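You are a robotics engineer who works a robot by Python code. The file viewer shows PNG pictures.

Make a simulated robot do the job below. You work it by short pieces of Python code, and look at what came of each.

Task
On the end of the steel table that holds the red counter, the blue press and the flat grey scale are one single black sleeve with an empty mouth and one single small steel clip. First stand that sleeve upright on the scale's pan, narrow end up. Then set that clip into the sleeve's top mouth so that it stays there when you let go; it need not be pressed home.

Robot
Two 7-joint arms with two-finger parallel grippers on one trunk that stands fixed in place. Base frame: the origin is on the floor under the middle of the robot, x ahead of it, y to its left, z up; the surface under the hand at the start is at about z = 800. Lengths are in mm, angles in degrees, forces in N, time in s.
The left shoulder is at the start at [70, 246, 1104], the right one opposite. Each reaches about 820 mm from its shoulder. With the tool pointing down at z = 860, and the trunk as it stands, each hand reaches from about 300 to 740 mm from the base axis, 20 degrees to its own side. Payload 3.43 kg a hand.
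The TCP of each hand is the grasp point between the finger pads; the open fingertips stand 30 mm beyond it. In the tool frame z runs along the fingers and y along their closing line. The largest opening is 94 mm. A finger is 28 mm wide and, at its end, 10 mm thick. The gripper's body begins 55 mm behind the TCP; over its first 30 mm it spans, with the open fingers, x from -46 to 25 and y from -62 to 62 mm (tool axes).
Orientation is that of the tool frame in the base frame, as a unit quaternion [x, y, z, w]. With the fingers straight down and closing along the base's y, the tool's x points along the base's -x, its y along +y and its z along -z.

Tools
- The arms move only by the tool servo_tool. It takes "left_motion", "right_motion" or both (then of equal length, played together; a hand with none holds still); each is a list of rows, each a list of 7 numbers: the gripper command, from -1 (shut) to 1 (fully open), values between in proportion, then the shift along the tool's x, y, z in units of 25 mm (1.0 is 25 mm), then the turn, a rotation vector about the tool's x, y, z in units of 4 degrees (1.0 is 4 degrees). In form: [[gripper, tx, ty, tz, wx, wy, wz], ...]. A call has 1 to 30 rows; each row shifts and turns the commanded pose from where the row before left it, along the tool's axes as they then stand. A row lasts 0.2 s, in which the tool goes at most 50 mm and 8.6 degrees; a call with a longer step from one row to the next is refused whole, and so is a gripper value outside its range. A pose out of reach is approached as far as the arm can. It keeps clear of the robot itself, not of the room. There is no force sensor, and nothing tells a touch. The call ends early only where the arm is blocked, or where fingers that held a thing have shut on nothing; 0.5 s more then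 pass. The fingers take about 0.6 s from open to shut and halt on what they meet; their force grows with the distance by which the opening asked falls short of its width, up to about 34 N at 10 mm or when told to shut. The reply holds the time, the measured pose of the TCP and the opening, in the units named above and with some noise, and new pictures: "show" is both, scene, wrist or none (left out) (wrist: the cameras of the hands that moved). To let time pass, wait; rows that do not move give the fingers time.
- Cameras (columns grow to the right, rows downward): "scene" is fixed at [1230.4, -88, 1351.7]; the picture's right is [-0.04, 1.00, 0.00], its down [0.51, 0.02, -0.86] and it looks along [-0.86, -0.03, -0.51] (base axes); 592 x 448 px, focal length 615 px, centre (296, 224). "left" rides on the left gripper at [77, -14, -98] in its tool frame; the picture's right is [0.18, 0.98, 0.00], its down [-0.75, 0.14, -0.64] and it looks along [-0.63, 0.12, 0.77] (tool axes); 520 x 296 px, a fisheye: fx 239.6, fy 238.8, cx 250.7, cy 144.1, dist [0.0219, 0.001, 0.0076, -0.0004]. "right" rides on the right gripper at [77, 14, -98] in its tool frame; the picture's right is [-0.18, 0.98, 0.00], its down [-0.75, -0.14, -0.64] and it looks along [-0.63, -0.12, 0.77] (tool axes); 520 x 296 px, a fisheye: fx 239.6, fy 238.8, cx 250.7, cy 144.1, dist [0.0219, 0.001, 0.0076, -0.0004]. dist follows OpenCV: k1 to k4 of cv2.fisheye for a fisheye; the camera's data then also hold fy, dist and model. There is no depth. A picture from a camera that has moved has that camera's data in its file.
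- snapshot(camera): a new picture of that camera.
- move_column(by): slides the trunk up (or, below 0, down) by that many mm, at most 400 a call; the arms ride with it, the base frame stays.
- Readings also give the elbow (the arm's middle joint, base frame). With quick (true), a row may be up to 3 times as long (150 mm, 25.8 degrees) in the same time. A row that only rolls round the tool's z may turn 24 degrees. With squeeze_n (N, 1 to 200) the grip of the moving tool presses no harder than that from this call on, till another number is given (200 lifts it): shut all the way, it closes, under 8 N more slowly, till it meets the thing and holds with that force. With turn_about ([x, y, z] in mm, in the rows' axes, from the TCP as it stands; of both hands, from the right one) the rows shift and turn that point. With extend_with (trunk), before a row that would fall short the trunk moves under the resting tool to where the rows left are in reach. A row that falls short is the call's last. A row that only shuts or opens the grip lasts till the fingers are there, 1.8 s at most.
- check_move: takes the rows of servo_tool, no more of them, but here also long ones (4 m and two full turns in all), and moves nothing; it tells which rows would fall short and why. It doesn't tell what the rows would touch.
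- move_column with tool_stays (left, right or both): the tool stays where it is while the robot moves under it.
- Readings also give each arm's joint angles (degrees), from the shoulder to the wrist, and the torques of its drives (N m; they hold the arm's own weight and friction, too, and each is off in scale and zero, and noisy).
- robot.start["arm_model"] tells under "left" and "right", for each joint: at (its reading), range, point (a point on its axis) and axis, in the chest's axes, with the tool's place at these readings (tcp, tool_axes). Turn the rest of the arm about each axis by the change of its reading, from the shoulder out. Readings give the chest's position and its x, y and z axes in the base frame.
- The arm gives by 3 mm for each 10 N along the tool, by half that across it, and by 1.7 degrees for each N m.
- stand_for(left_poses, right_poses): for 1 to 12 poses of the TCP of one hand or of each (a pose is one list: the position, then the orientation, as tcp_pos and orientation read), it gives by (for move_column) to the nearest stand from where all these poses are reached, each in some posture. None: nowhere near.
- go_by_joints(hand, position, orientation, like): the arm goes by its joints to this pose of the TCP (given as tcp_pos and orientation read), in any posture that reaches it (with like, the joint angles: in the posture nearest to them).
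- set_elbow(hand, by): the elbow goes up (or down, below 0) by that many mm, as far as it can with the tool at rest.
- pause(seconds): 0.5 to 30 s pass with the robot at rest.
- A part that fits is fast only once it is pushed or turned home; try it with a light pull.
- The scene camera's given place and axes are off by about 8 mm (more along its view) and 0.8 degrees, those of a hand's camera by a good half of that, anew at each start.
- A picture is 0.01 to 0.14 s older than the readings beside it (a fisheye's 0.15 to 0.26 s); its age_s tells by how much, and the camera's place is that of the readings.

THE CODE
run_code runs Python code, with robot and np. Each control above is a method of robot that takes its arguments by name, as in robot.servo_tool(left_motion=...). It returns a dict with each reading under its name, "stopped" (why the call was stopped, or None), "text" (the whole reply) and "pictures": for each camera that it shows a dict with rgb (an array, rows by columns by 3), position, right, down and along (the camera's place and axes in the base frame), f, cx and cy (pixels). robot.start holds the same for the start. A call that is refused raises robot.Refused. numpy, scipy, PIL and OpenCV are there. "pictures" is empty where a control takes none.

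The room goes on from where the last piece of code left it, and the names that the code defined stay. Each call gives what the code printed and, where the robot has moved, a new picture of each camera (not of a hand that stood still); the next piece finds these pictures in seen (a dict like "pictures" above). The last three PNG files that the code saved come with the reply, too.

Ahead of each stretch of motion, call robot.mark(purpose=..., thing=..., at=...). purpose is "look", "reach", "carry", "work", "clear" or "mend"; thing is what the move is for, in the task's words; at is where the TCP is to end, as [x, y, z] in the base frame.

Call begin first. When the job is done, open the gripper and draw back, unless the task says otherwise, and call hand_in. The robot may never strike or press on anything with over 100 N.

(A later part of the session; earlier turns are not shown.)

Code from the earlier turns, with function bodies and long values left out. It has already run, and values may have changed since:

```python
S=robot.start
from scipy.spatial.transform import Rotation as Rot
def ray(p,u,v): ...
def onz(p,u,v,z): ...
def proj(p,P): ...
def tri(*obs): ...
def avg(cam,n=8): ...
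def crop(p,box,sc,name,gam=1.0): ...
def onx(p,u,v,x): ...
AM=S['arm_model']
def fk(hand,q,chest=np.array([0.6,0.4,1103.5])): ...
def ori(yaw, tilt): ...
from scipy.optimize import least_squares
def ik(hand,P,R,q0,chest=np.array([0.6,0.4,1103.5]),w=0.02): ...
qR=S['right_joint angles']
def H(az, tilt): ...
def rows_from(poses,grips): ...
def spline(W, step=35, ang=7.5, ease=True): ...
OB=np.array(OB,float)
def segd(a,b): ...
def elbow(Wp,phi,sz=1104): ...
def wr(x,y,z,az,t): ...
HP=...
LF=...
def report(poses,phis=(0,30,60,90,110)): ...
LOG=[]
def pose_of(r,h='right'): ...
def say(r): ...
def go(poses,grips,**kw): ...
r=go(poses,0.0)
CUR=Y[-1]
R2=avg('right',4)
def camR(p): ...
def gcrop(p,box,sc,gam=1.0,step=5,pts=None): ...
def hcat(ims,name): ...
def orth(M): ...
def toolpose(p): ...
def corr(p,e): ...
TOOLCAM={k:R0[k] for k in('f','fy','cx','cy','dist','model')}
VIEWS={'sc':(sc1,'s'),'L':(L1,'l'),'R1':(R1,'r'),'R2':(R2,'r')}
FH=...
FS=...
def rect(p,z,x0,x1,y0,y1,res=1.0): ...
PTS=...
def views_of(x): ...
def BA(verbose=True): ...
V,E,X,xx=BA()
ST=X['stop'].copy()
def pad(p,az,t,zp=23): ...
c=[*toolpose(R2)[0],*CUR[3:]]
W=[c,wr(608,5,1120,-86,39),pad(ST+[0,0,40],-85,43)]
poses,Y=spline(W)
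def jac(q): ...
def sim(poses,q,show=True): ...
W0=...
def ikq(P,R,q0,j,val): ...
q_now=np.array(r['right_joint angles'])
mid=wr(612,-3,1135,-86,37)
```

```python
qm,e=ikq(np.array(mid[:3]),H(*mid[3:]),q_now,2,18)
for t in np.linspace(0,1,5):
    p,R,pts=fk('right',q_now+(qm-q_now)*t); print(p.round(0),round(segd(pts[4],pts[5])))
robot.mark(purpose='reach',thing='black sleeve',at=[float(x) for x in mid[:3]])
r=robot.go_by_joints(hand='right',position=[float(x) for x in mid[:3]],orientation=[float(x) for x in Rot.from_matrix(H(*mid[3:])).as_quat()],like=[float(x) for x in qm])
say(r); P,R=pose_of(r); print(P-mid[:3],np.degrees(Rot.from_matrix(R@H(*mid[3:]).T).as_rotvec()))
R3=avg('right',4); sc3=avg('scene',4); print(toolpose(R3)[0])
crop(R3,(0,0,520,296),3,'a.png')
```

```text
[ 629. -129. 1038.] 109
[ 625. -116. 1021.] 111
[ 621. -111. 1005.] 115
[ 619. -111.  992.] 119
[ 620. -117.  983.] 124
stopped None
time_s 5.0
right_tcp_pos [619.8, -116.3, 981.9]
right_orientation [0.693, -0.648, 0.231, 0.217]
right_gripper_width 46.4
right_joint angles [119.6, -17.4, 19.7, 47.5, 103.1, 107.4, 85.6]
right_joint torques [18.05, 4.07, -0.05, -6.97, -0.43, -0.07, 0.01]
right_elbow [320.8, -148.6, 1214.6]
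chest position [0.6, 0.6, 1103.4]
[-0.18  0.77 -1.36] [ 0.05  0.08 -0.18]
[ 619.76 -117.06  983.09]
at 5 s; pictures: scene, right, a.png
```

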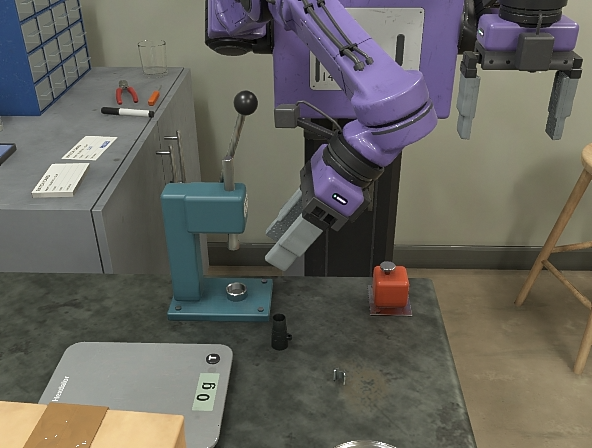

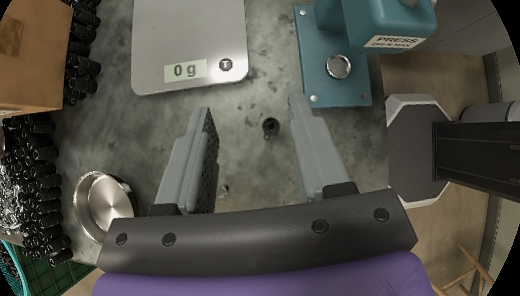

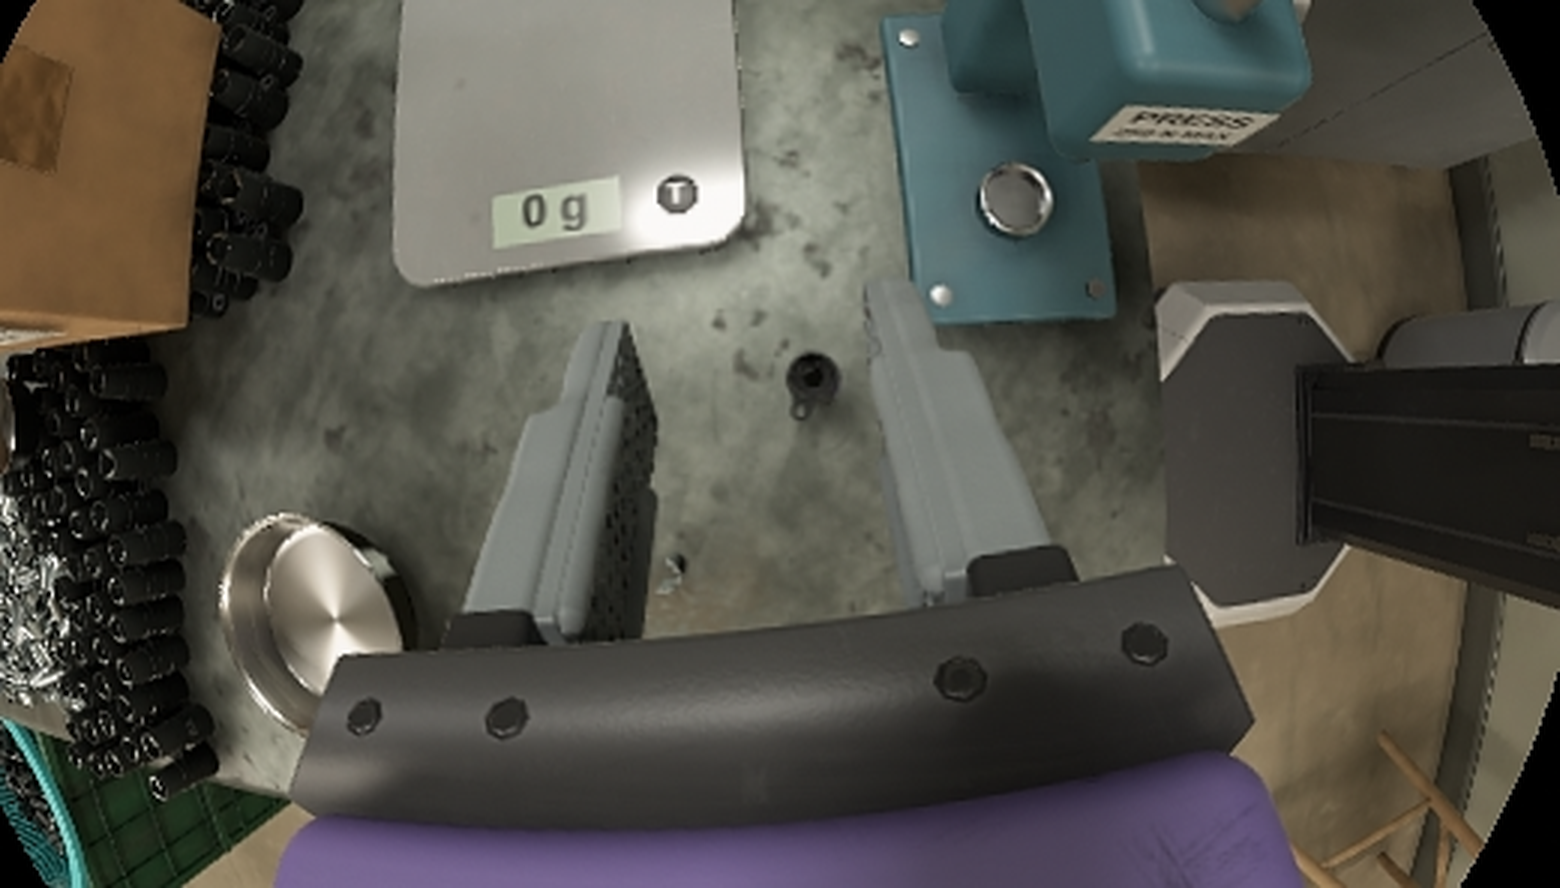

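```python
VIEWS['R3']=(R3,'r')
for n,uv in {'b1':(1095,289),'b2':(941,295),'b3':(909,37),'ring':(1016,199),'tare':(677.5,194),'d1':(619,176),'d2':(622,232),'d3':(493,249),'d4':(493,194)}.items(): PTS[n]['R3']=(uv[0]/3,uv[1]/3)
V,E,X,xx=BA(); ST=X['stop'].copy(); print(proj(V['R3'],[ST,[*ST[:2],800]])*3)
W=[mid,pad(ST+[0,0,28],-80,40)]
poses,Y=spline(W); sim(poses,r['right_joint angles'])
print(robot.check_move(right_motion=rows_from(poses,[0]*len(poses)))['text'])
robot.mark(purpose='reach',thing='black sleeve',at=[float(x) for x in poses[-1][0]])
r=go(poses,0.0); CUR=Y[-1]
R4=avg('right',4); sc4=avg('scene',4); print(toolpose(R4)[0]-CUR[:3])
def circ(c,rad,n=24): return np.array(c)+rad*np.array([[np.cos(a),np.sin(a),0] for a in np.linspace(0,2*np.pi,n,endpoint=False)])
crop(R4,(0,0,520,296),3,'a.png')
hcat([gcrop(R4,(220,90,300,170),9,0.6,pts=proj(corr(R4,E['r']),circ(ST,9))),gcrop(sc4,(245,275,325,355),9,0.6,pts=proj(V['sc'],circ(ST,9)))],'b.png')
```

```text
r [-1.73 -4.9  -1.8   0.39  0.56  0.02] s [  0.48  -6.83 -17.33   0.13   0.19   0.77] l [ 1.01 -0.99  2.96  0.03  0.26  0.55] a,b,zt [ 13.66   0.9  800.  ]
prior rms 0.55 max 1.44
FH rms 0.75 max 1.34
FS rms 0.48 max 0.87
sc rms 0.91 max 3.3
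L rms 0.36 max 0.71
R1 rms 0.26 max 0.48
R2 rms 1.16 max 4.34
R3 rms 0.41 max 1.21
{'b1': array([ 487.3, -162.2,  816.4]), 'b2': array([ 555.4, -162.9,  817. ]), 'b3': array([ 555. , -280. ,  817.3]), 'ring': array([ 520.8, -200.4,  824.7]), 'tare': array([ 660.3, -215. ,  819.1]), 'knob': array([511.8,  18.4, 862.3]), 'ram': array([ 521. , -198.8, 1033.9]), 'stop': array([ 611.1, -134.8,  846.4]), 'd1': array([ 685.4, -226.8,  818.4]), 'd2': array([ 685.4, -202. ,  818.9]), 'd3': array([ 745.4, -202.9,  818.4]), 'd4': array([ 745. , -227.7,  818.4])}
[[809.88 370.94]
 [811.77 374.41]]
1 [ 618. -118.  968.] [120. -17.  20.  50. 103. 104.  88.] elb [ 322. -151. 1214.] wr [ 608.   -2. 1119.] fore 116 hand 43 left 89
2 [ 614. -119.  938.] [118. -17.  21.  54. 102.  99.  93.] elb [ 325. -151. 1208.] wr [ 600.   -1. 1086.] fore 104 hand 39 left 85
3 [ 610. -120.  907.] [116. -17.  21.  57. 101.  95.  97.] elb [ 329. -151. 1199.] wr [ 592.   -0. 1054.] fore 95 hand 47 left 87
4 [ 609. -120.  892.] [115. -17.  21.  57. 101.  93.  99.] elb [ 330. -150. 1193.] wr [ 587.    0. 1038.] fore 91 hand 52 left 92
every row is in reach
stopped None
time_s 6.3
right_tcp_pos [610.8, -119.9, 890.6]
right_orientation [0.721, -0.603, 0.262, 0.22]
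right_gripper_width 46.4
right_joint angles [112.4, -13.9, 26.8, 56.3, 91.5, 97.1, 98.7]
right_joint torques [17.86, 3.1, 1.39, -6.4, -0.49, -0.02, -0.05]
right_elbow [337.5, -163.5, 1185.9]
chest position [0.7, 0.4, 1103.8]
err [ 2.23  0.31 -1.45] [-0.01  0.07  0.16]
[1.95 1.98 0.  ]
at 6 s; pictures: scene, right, a.png, b.png
```

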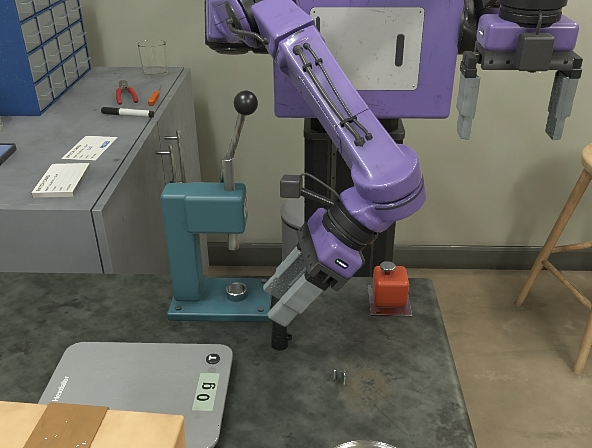

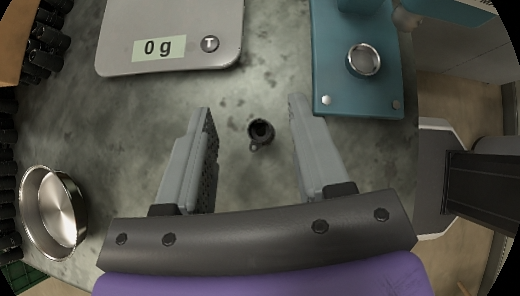

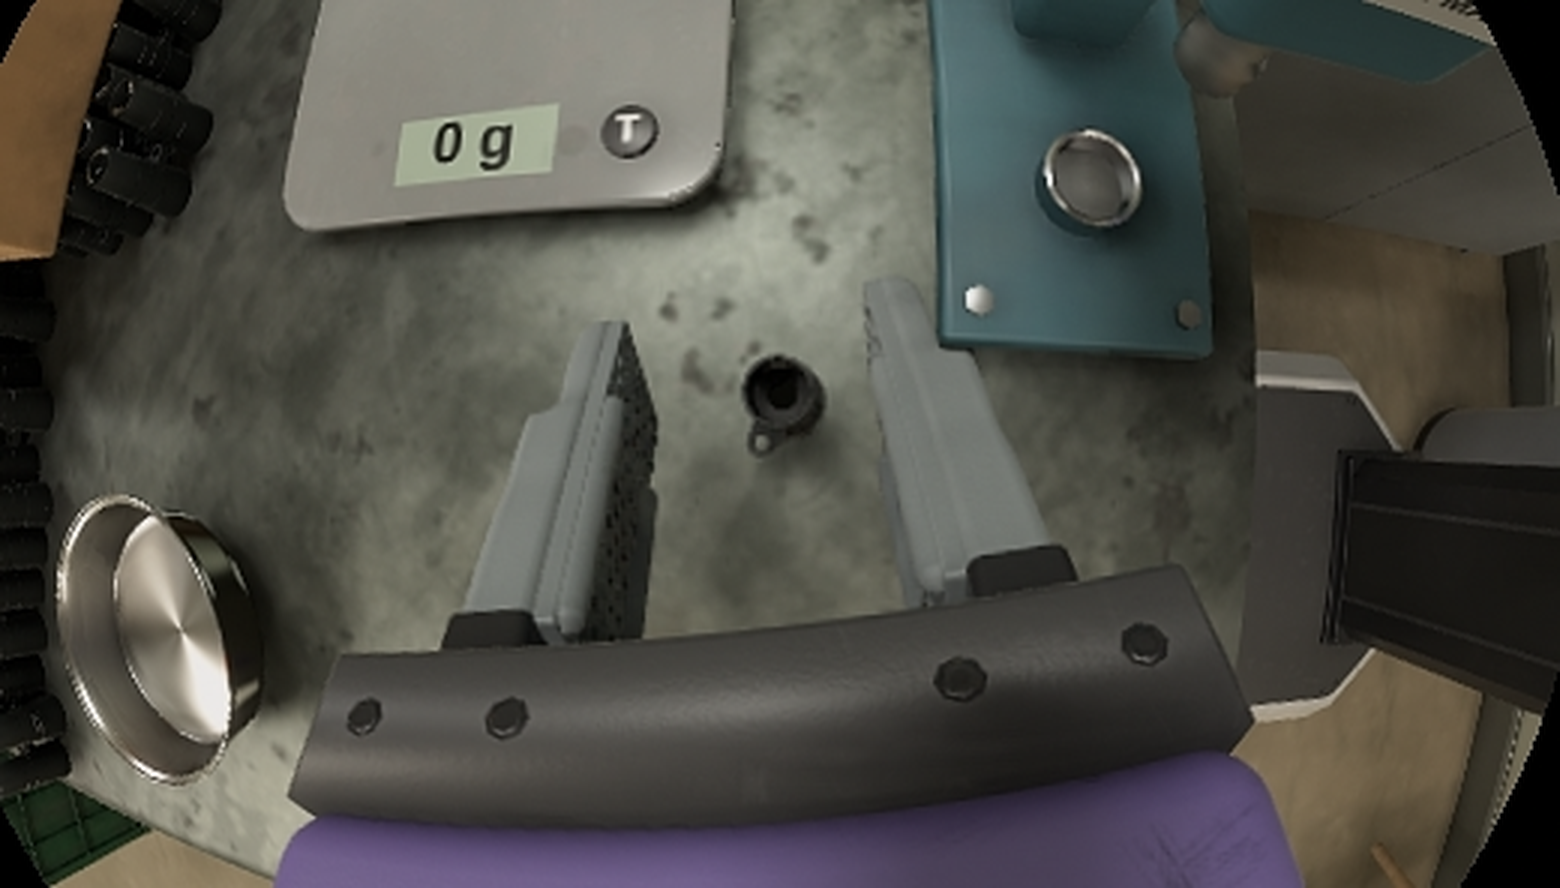

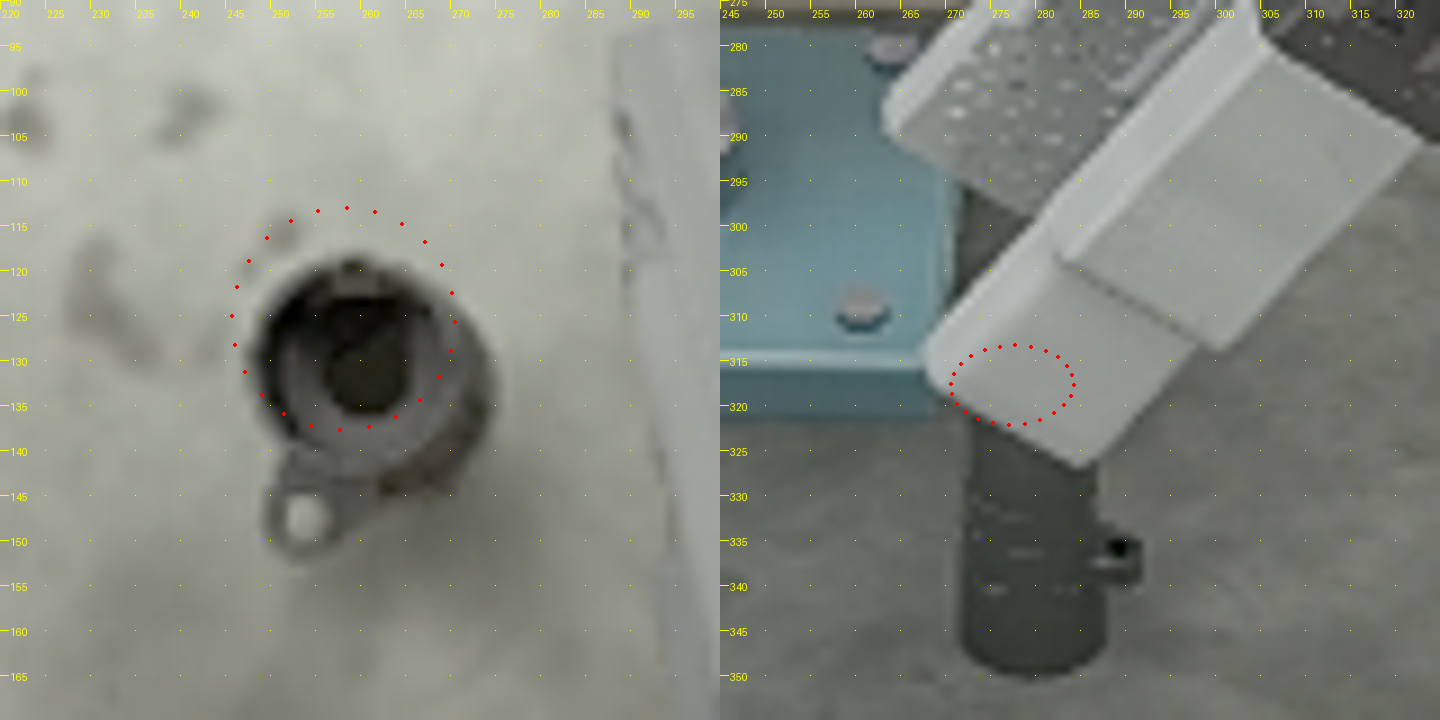

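```python
def tp_corr(Vk,Er):
    tc=corr(TOOLCAM,Er); R=camR(Vk)@camR(tc).T; return Vk['position']-R@tc['position'],R
READ={'R1':S,'R2':LOG[0],'R4':LOG[1]}
def BA(verbose=True):
    names=list(PTS); nv=len(VIEWS); o=21+6*nv
    X0=[tri(*[(VIEWS[k][0],*uv) for k,uv in PTS[n].items()])[0] if not n.startswith('T') else onz(VIEWS[list(PTS[n])[0]][0],*list(PTS[n].values())[0],800) for n in names]
    x0=np.r_[np.zeros(18),13,1,800,np.zeros(6*nv),np.ravel(X0)]
    def f(x,det=False):
        V,E=views_of(x); a,b,zt=x[18:21]; X=x[o:].reshape(-1,3); D={}
        D['prior']=np.r_[x[0:3]/4,x[3:6]/.45,x[6:9]/[7,7,12],x[9:12]/.7,x[12:15]/4,x[15:18]/.45,(a-13)/1,(b-1)/1.5,(zt-800)/10,(x[21:o].reshape(-1,6)/[.9,.9,.9,.15,.15,.15]).ravel()]
        tc=corr(TOOLCAM,E['r'])
        D['FH']=(proj(tc,[[sx*a,sy*(w/2+b),30] for w,sx,sy,u,v in FH])-np.array(FH)[:,3:]).ravel()/0.8
        rs=[]; TP={k:tp_corr(V[k],E['r']) for k in V if VIEWS[k][1]=='r'}
        for k,w,sx,sy,t,u,v in FS:
            P,R=TP[k]; rs.append(proj(V['sc'],P+R@[sx*a,sy*(w/2+b+t),30])[0]-[u,v])
        D['FS']=np.ravel(rs)/1.0
        D['read']=np.ravel([TP[k][0]-READ[k]['right_tcp_pos'] for k in READ])/0.9
        for k in V:
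            idx=[i for i,n in enumerate(names) if k in PTS[n]]
            if idx: D[k]=(proj(V[k],X[idx])-[PTS[names[i]][k] for i in idx]).ravel()/0.5
        D['tab']=np.array([(X[i,2]-zt)/0.2 for i,n in enumerate(names) if n.startswith('T')])
        return D if det else np.concatenate(list(D.values()))
    s=least_squares(f,x0,loss='soft_l1',f_scale=2); x=s.x
    X=dict(zip(names,x[o:].reshape(-1,3)))
    if verbose:
        print('r',x[:6],'s',x[6:12],'l',x[12:18],'a,b,zt',x[18:21])
        print({k:(float(np.sqrt((v**2).mean()).round(2)),float(abs(v).max().round(2))) for k,v in f(x,True).items() if len(v)})
        print({k:v.round(1).tolist() for k,v in X.items() if not k.startswith('T')})
    return *views_of(x),X,x
VIEWS['R4']=(R4,'r')
for n,uv in {'b1':(1189,314),'b2':(979,299),'ring':(1092,178),'tare':(630,131),'d1':(559,102),'d2':(553,171),'d3':(395,186),'d4':(402,123),'stop':(259.3*3,130.7*3)}.items(): PTS[n]['R4']=(uv[0]/3,uv[1]/3)
PTS['stop']['R2']=(274.2,110.3)
PTS['T1']={'sc':(257,364.6),'R2':(245.5,97),'R3':(718/3,322/3),'R4':(669/3,310/3),'L':(60+240/8,15+348/8)}
FS+=[('R4',46.4,1,-1,8.5,267.7,317.8),('R4',46.4,-1,-1,8.5,285.7,327.3),('R4',46.4,1,1,0,262.8,290.2)]
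V,E,X,xx=BA(); ST=X['stop'].copy()
print(tp_corr(V['R4'],E['r'])[0],CUR, pad(ST-[0,0,6],-80,40))
print('base',onz(V['sc'],258+393/18,306+715/18,xx[20]))
```

```text
r [-2.26 -5.02 -3.53  0.28  0.74  0.04] s [  1.32  -7.11 -21.28   0.15   0.16   0.53] l [ 2.95 -0.93  2.85  0.1   0.23  0.46] a,b,zt [ 13.86   1.3  799.12]
{'prior': (0.6, 1.77), 'FH': (0.77, 1.59), 'FS': (0.59, 1.06), 'read': (0.86, 1.87), 'sc': (0.56, 1.32), 'L': (0.33, 0.74), 'R1': (0.31, 0.59), 'R2': (0.94, 3.09), 'R3': (0.58, 1.7), 'R4': (0.62, 1.27), 'tab': (0.0, 0.0)}
{'b1': [487.0, -162.0, 816.6], 'b2': [555.0, -162.5, 816.5], 'b3': [554.6, -280.1, 816.3], 'ring': [520.7, -200.0, 824.2], 'tare': [660.4, -214.4, 818.1], 'knob': [511.2, 19.5, 863.0], 'ram': [520.5, -199.0, 1034.8], 'stop': [610.6, -132.4, 846.4], 'd1': [685.5, -226.5, 817.5], 'd2': [685.3, -201.9, 817.8], 'd3': [745.5, -202.4, 817.2], 'd4': [745.6, -226.9, 817.4]}
[ 610.93 -119.36  892.28] [ 608.57 -120.21  892.05  -80.     40.  ] [np.float64(608.0030592857432), np.float64(-117.82283393110355), np.float64(857.9800674548941), -80, 40]
base [ 612.68 -131.77  799.12]
at 6 s; pictures: none, as the robot has not moved
```

```python
def gw(w): return w/47.-1
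c=[*tp_corr(V['R4'],E['r'])[0],-80,40]; G=pad(ST-[0,0,6],-80,40)
poses,Y=spline([c,G],step=20)
robot.mark(purpose='reach',thing='black sleeve',at=[float(x) for x in G[:3]])
r=go(poses,gw(36)); CUR=Y[-1]
R5=avg('right',4); sc5=avg('scene',4); print(toolpose(R5)[0]-CUR[:3])
tc=corr(TOOLCAM,E['r']); Rg=H(-80,40)
pt=(circ(ST,8.7)-G[:3])@Rg
hcat([gcrop(R5,(210,80,300,170),8,0.6,pts=proj(tc,pt)),gcrop(sc5,(245,275,335,365),8,0.6,pts=proj(V['sc'],circ(ST,8.7)))],'b.png')
```

```text
stopped None
time_s 7.5
right_tcp_pos [604.7, -118.4, 858.7]
right_orientation [0.72, -0.603, 0.262, 0.222]
right_gripper_width 35.6
right_joint angles [108.5, -14.2, 26.5, 55.7, 90.4, 94.9, 102.1]
right_joint torques [18.09, 3.38, 2.05, -5.5, -0.5, 0.08, 0.03]
right_elbow [344.1, -165.4, 1167.2]
chest position [0.6, 0.5, 1103.8]
err [-3.3  -0.58  0.72] [-0.2   0.18  0.03]
[-3.9   0.14  1.14]
at 8 s; pictures: scene, right, b.png
```

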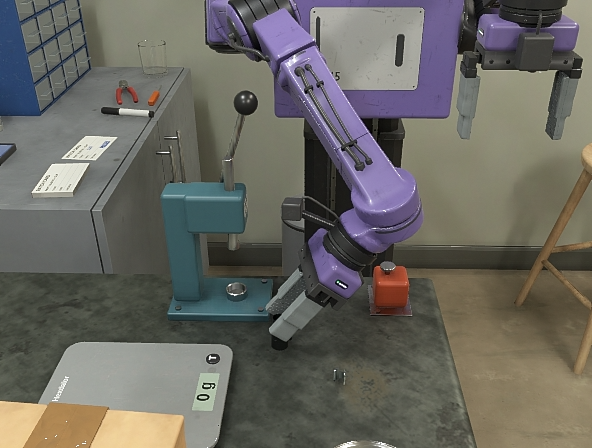

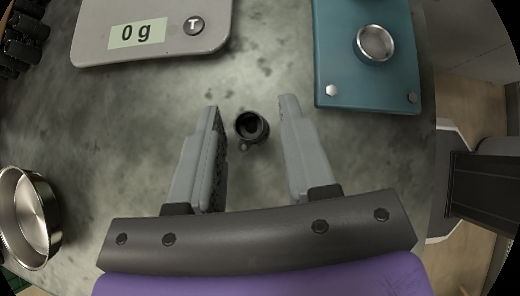

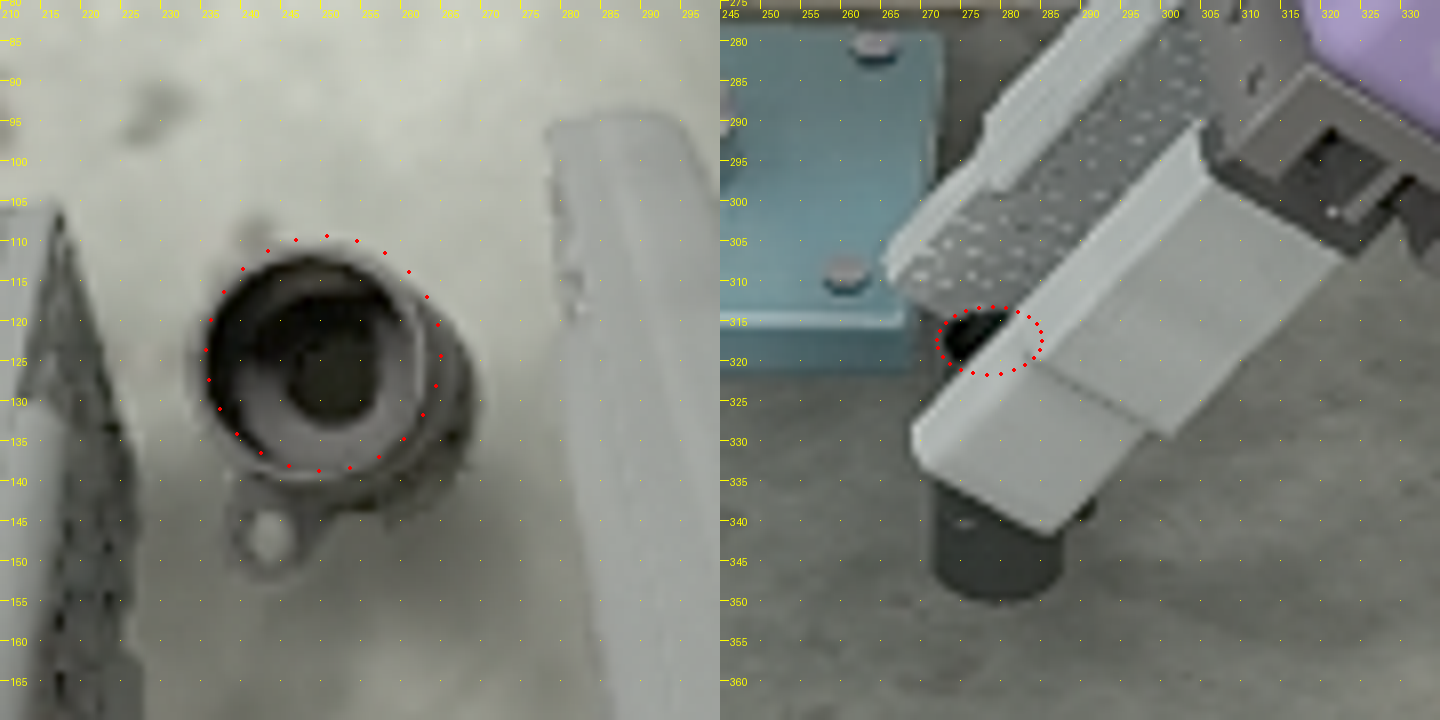

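```python
CMD=np.array([608.57,-120.21,892.05,-80,40])+(np.array(G)-np.array(c))
robot.mark(purpose='reach',thing='black sleeve',at=[float(x) for x in G[:3]])
r=robot.servo_tool(right_motion=[[gw(26),0,-1.2/25,0,0,0,0],[-1,0,0,0,0,0,0]],squeeze_n=15); LOG.append(r); say(r)
CMD[:3]+=Rg@[0,-1.2,0]; print(CMD); CMD_GRASP=CMD.copy()
R6=avg('right',4); sc6=avg('scene',4); print(toolpose(R6)[0])
hcat([gcrop(R6,(210,80,300,170),8,0.6,pts=proj(tc,pt)),gcrop(sc6,(245,275,335,365),8,0.6,pts=proj(V['sc'],circ(ST,8.7)))],'b.png')
```

```text
stopped None
time_s 8.9
right_tcp_pos [607.9, -118.7, 857.0]
right_orientation [0.72, -0.604, 0.261, 0.221]
right_gripper_width 18.8
right_joint angles [108.1, -14.3, 26.3, 54.8, 90.4, 95.2, 101.6]
right_joint torques [17.2, 2.14, 1.69, -5.81, -0.37, 0.16, -0.02]
right_elbow [339.7, -162.7, 1163.9]
chest position [0.5, 0.6, 1103.8]
[ 606.82 -118.46  857.75  -80.     40.  ]
[ 607.51 -117.3   857.42]
at 9 s; pictures: scene, right, b.png
```

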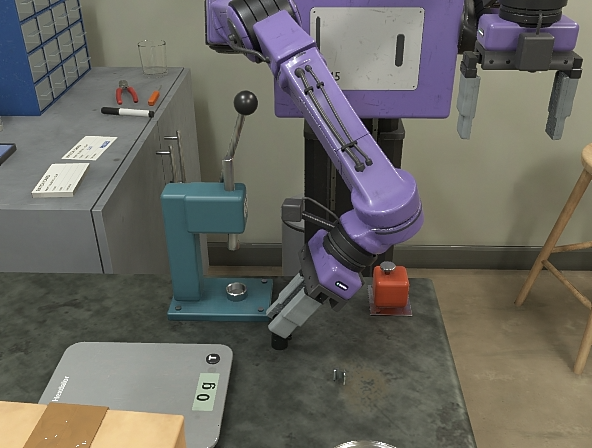

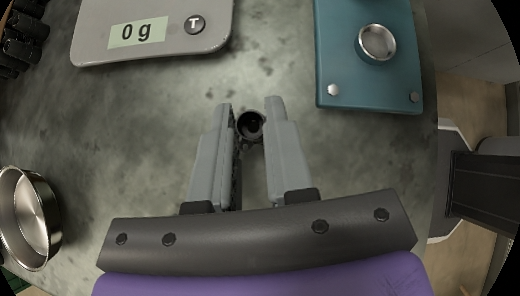

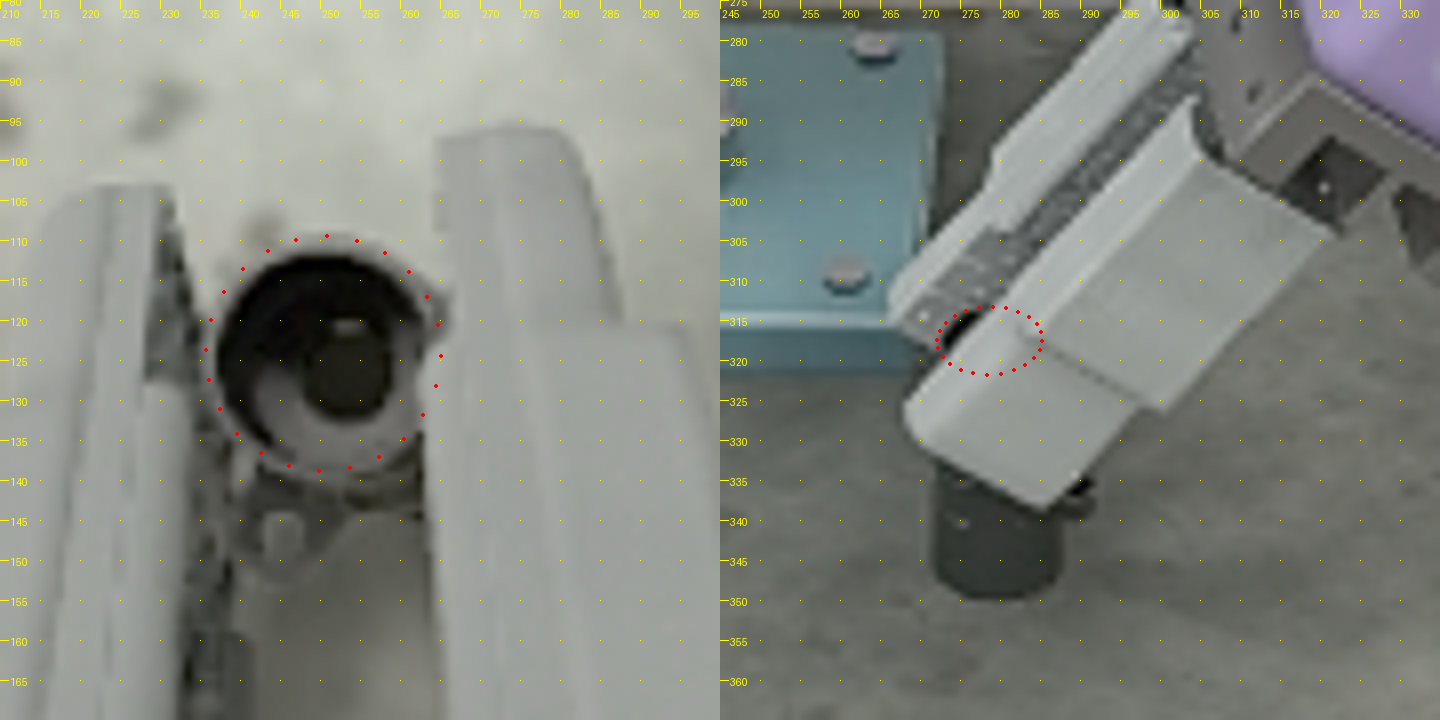

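```python
DEST=np.array([718,-310,840.2+18.2]); AZ=28
W=[CMD,wr(590,0,1090,-79,40),wr(600,-30,1190,-66,40),wr(608,-130,1232,-38,40),wr(612,-250,1228,-6,40),wr(606,-355,1160,20,40),pad(DEST+[0,0,20],AZ,40)]
poses,Y=spline(W,step=40); sim(poses,r['right_joint angles']); report(poses,(0,30,60,90))
print(robot.check_move(right_motion=rows_from(poses,[-1]*len(poses)))['text'])
```

```text
1 [ 607. -119.  877.] [111. -14.  27.  57.  91.  96. 101.] elb [ 339. -164. 1179.] wr [ 586.    2. 1023.] fore 76 hand 48 left 99
2 [ 610. -119.  916.] [116. -13.  28.  58.  92.  98.  97.] elb [ 333. -166. 1202.] wr [ 588.    1. 1062.] fore 89 hand 42 left 82
3 [ 615. -120.  954.] [120. -13.  28.  58.  92. 101.  92.] elb [ 326. -168. 1220.] wr [ 591.   -1. 1100.] fore 105 hand 41 left 83
4 [ 625. -125.  992.] [123. -12.  28.  57.  92. 101.  86.] elb [ 319. -173. 1236.] wr [ 594.   -7. 1137.] fore 120 hand 47 left 90
5 [ 639. -134. 1027.] [126. -10.  29.  57.  92. 100.  79.] elb [ 314. -180. 1250.] wr [ 598.  -19. 1172.] fore 133 hand 61 left 102
6 [ 657. -147. 1053.] [128.  -7.  30.  57.  91.  96.  73.] elb [ 310. -194. 1260.] wr [ 601.  -39. 1198.] fore 141 hand 84 left 119
7 [ 673. -164. 1069.] [130.  -4.  31.  58.  90.  90.  68.] elb [ 308. -212. 1268.] wr [ 604.  -63. 1214.] fore 144 hand 85 left 144
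8 [ 688. -182. 1080.] [131.   1.  32.  60.  90.  84.  63.] elb [ 306. -233. 1274.] wr [ 607.  -90. 1225.] fore 145 hand 84 left 172
9 [ 700. -198. 1086.] [131.   5.  33.  62.  90.  78.  59.] elb [ 304. -254. 1277.] wr [ 608. -118. 1231.] fore 146 hand 89 left 201
10 [ 709. -213. 1086.] [132.   9.  34.  64.  89.  72.  54.] elb [ 302. -276. 1277.] wr [ 608. -145. 1232.] fore 146 hand 100 left 227
11 [ 719. -227. 1086.] [131.  14.  36.  65.  90.  67.  48.] elb [ 301. -297. 1274.] wr [ 610. -172. 1232.] fore 148 hand 118 left 254
12 [ 727. -239. 1085.] [131.  18.  38.  65.  91.  62.  41.] elb [ 299. -317. 1269.] wr [ 611. -199. 1231.] fore 153 hand 135 left 280
13 [ 732. -252. 1084.] [130.  22.  40.  66.  92.  58.  32.] elb [ 297. -337. 1261.] wr [ 613. -226. 1229.] fore 161 hand 143 left 307
14 [ 733. -265. 1082.] [129.  27.  42.  66.  95.  56.  22.] elb [ 293. -358. 1253.] wr [ 612. -255. 1228.] fore 171 hand 139 left 336
15 [ 732. -280. 1073.] [127.  32.  45.  67.  97.  53.  11.] elb [ 289. -381. 1241.] wr [ 610. -286. 1218.] fore 181 hand 133 left 365
16 [ 728. -296. 1056.] [124.  37.  47.  68. 101.  51.  -0.] elb [ 284. -402. 1225.] wr [ 608. -317. 1201.] fore 191 hand 129 left 396
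17 [ 723. -310. 1030.] [120.  41.  50.  68. 105.  50. -13.] elb [ 281. -420. 1205.] wr [ 607. -346. 1176.] fore 201 hand 110 left 425
18 [ 717. -315.  992.] [116.  44.  53.  69. 107.  47. -21.] elb [ 280. -431. 1184.] wr [ 605. -362. 1138.] fore 181 hand 80 left 442
19 [ 712. -316.  954.] [111.  46.  54.  70. 109.  44. -26.] elb [ 280. -438. 1166.] wr [ 602. -370. 1099.] fore 154 hand 56 left 449
20 [ 707. -317.  915.] [106.  47.  55.  70. 111.  40. -29.] elb [ 282. -441. 1148.] wr [ 599. -373. 1061.] fore 129 hand 51 left 453
21 [ 705. -317.  896.] [104.  47.  56.  70. 111.  38. -29.] elb [ 283. -441. 1140.] wr [ 597. -374. 1042.] fore 118 hand 47 left 455
0 [ 607. -118.  858.] wrist [ 586.    2. 1003.] D 581 fore [101, 65, 44, 58] hand 42 left 112
1 [ 607. -119.  877.] wrist [ 586.    2. 1023.] D 578 fore [102, 66, 40, 50] hand 48 left 99
2 [ 610. -119.  916.] wrist [ 588.    1. 1061.] D 575 fore [107, 74, 40, 33] hand 42 left 82
3 [ 615. -120.  954.] wrist [ 591.   -1. 1100.] D 576 fore [117, 86, 51, 27] hand 41 left 83
4 [ 625. -125.  992.] wrist [ 594.   -7. 1137.] D 577 fore [126, 100, 67, 34] hand 47 left 90
5 [ 639. -134. 1027.] wrist [ 598.  -19. 1172.] D 578 fore [137, 114, 84, 49] hand 61 left 102
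6 [ 657. -147. 1053.] wrist [ 601.  -39. 1198.] D 578 fore [142, 124, 96, 62] hand 84 left 119
7 [ 673. -164. 1069.] wrist [ 604.  -63. 1214.] D 575 fore [144, 129, 105, 72] hand 85 left 144
8 [ 688. -182. 1080.] wrist [ 607.  -90. 1225.] D 572 fore [145, 133, 113, 83] hand 84 left 172
9 [ 700. -198. 1086.] wrist [ 608. -118. 1231.] D 567 fore [144, 137, 120, 94] hand 89 left 201
10 [ 709. -213. 1086.] wrist [ 608. -145. 1232.] D 562 fore [143, 138, 125, 103] hand 100 left 227
11 [ 719. -227. 1086.] wrist [ 609. -172. 1231.] D 559 fore [143, 141, 132, 113] hand 118 left 254
12 [ 727. -239. 1085.] wrist [ 611. -199. 1231.] D 558 fore [146, 147, 140, 125] hand 135 left 280
13 [ 732. -252. 1084.] wrist [ 612. -226. 1229.] D 557 fore [151, 154, 150, 138] hand 143 left 308
14 [ 733. -265. 1082.] wrist [ 612. -255. 1227.] D 556 fore [159, 165, 163, 153] hand 139 left 336
15 [ 732. -280. 1073.] wrist [ 610. -286. 1218.] D 553 fore [166, 174, 174, 167] hand 133 left 365
16 [ 728. -296. 1056.] wrist [ 608. -317. 1201.] D 551 fore [171, 182, 185, 181] hand 129 left 396
17 [ 723. -310. 1030.] wrist [ 607. -346. 1175.] D 551 fore [175, 190, 195, 193] hand 110 left 425
18 [ 717. -315.  992.] wrist [ 605. -362. 1138.] D 548 fore [170, 182, 181, 175] hand 80 left 442
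19 [ 712. -316.  954.] wrist [ 602. -370. 1099.] D 547 fore [153, 154, 153, 150] hand 56 left 449
20 [ 707. -317.  915.] wrist [ 599. -374. 1061.] D 546 fore [127, 128, 128, 126] hand 51 left 453
21 [ 705. -317.  896.] wrist [ 597. -374. 1042.] D 546 fore [115, 117, 117, 116] hand 47 left 455
every row is in reach
at 9 s; pictures: scene
```

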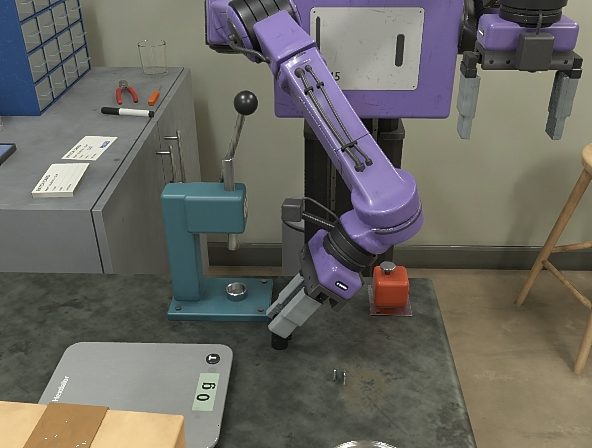

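```python
print('box corner',tri((V['sc'],183.5,415),(V['R2'],249/3,360/3)))
robot.mark(purpose='carry',thing='black sleeve',at=[float(x) for x in pad(DEST,AZ,40)[:3]])
r=go(poses,-1); CMD=Y[-1].copy()
R7=avg('right',4); sc7=avg('scene',4); L7=avg('left',3); print(toolpose(R7)[0]-CMD[:3]); READ7=r
top=DEST+[0,0,26]
hcat([gcrop(R7,(210,80,300,170),8,0.6,pts=proj(tc,pt)),gcrop(sc7,(80,300,170,400),8,0.6,pts=proj(V['sc'],np.r_[circ(top,8.7),circ(top-[0,0,47.3],11)]))],'b.png')
```

```text
box corner (array([ 848.95, -192.73,  924.32]), [np.float64(13.09), np.float64(13.09)])
stopped stopped in row 7 (right hand): the held thing left the tool; the commanded pose is now the measured one
time_s 11.1
right_tcp_pos [669.0, -159.5, 1065.5]
right_orientation [0.823, -0.453, 0.299, 0.164]
right_gripper_width 0.0
right_joint angles [129.4, -4.7, 30.2, 57.7, 90.9, 91.5, 69.6]
right_joint torques [17.8, 3.06, 1.72, -7.49, -0.56, -0.06, -0.04]
right_elbow [307.7, -208.9, 1266.6]
chest position [0.6, 0.7, 1103.9]
err [-35.95 157.44 169.48] [  0.09   0.09 -85.64]
[-35.83 157.74 169.57]
at 11 s; pictures: scene, right, b.png
```

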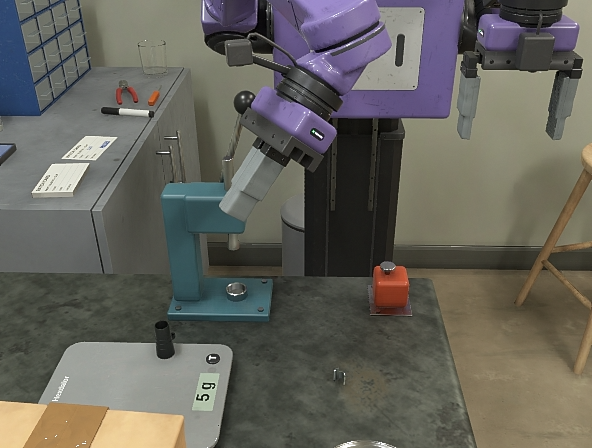

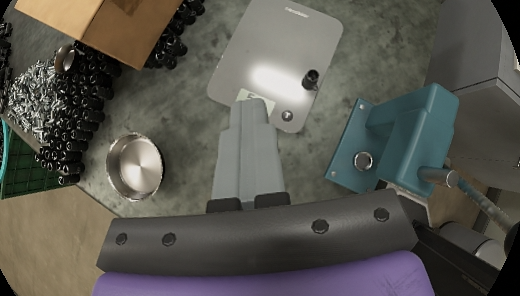

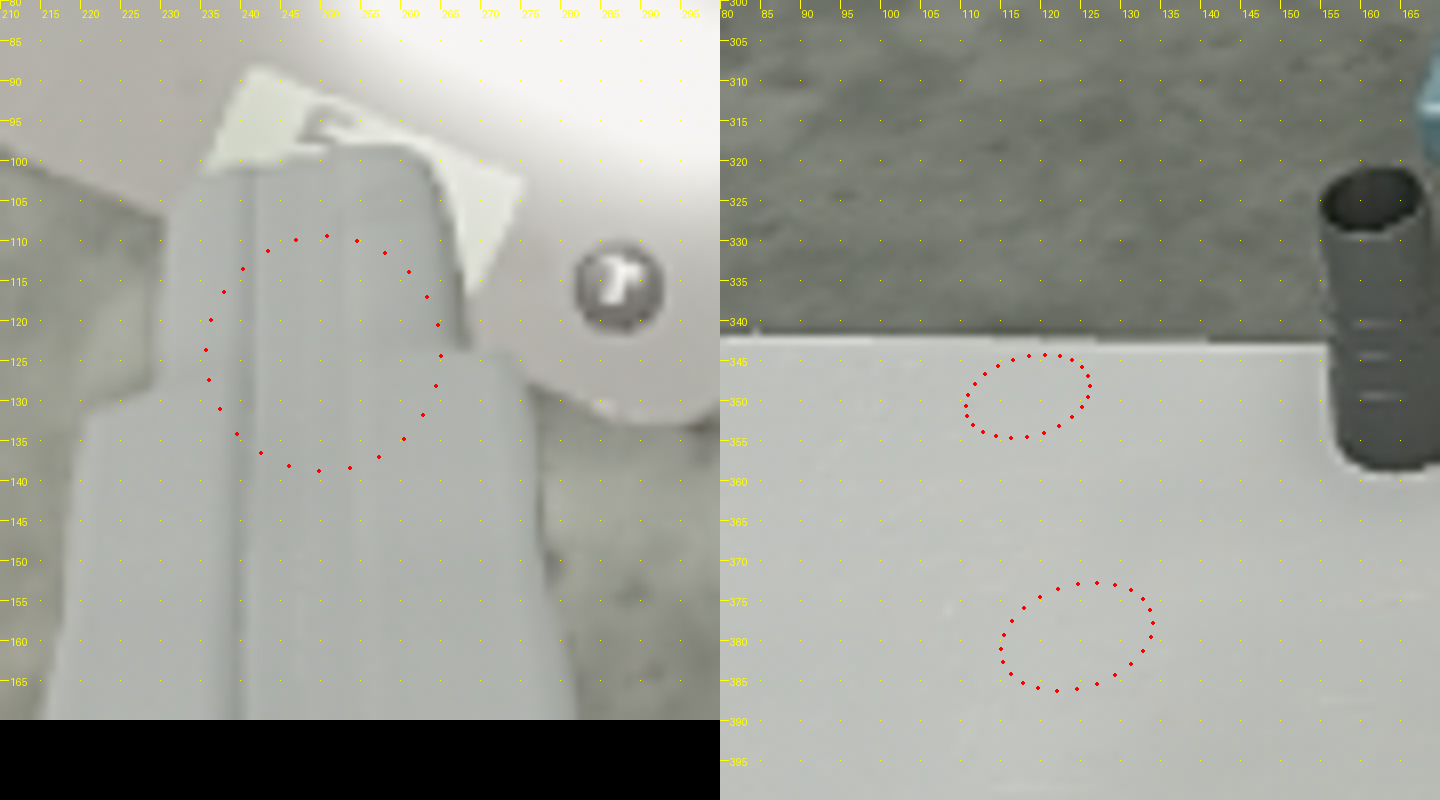

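```python
VIEWS['R7']=(R7,'r'); READ['R7']=READ7
hcat([gcrop(sc7,(145,312,185,367),16,0.55),gcrop(R7,(290,55,335,110),16,0.55)],'a.png')
crop(R7,(0,0,520,296),3,'b.png')
hcat([gcrop(L7,(10,35,80,95),10,0.6),gcrop(sc7,(322,358,358,394),16)],'c.png')
print(onz(V['sc'],161.5,325,864.6),[onz(V['sc'],u,342.6,817) for u in (150,180)])
```

```text
[ 650.67 -277.45  864.6 ] [array([ 630.53, -302.95,  817.  ]), array([ 629.59, -263.08,  817.  ])]
at 11 s; pictures: a.png, b.png, c.png
```

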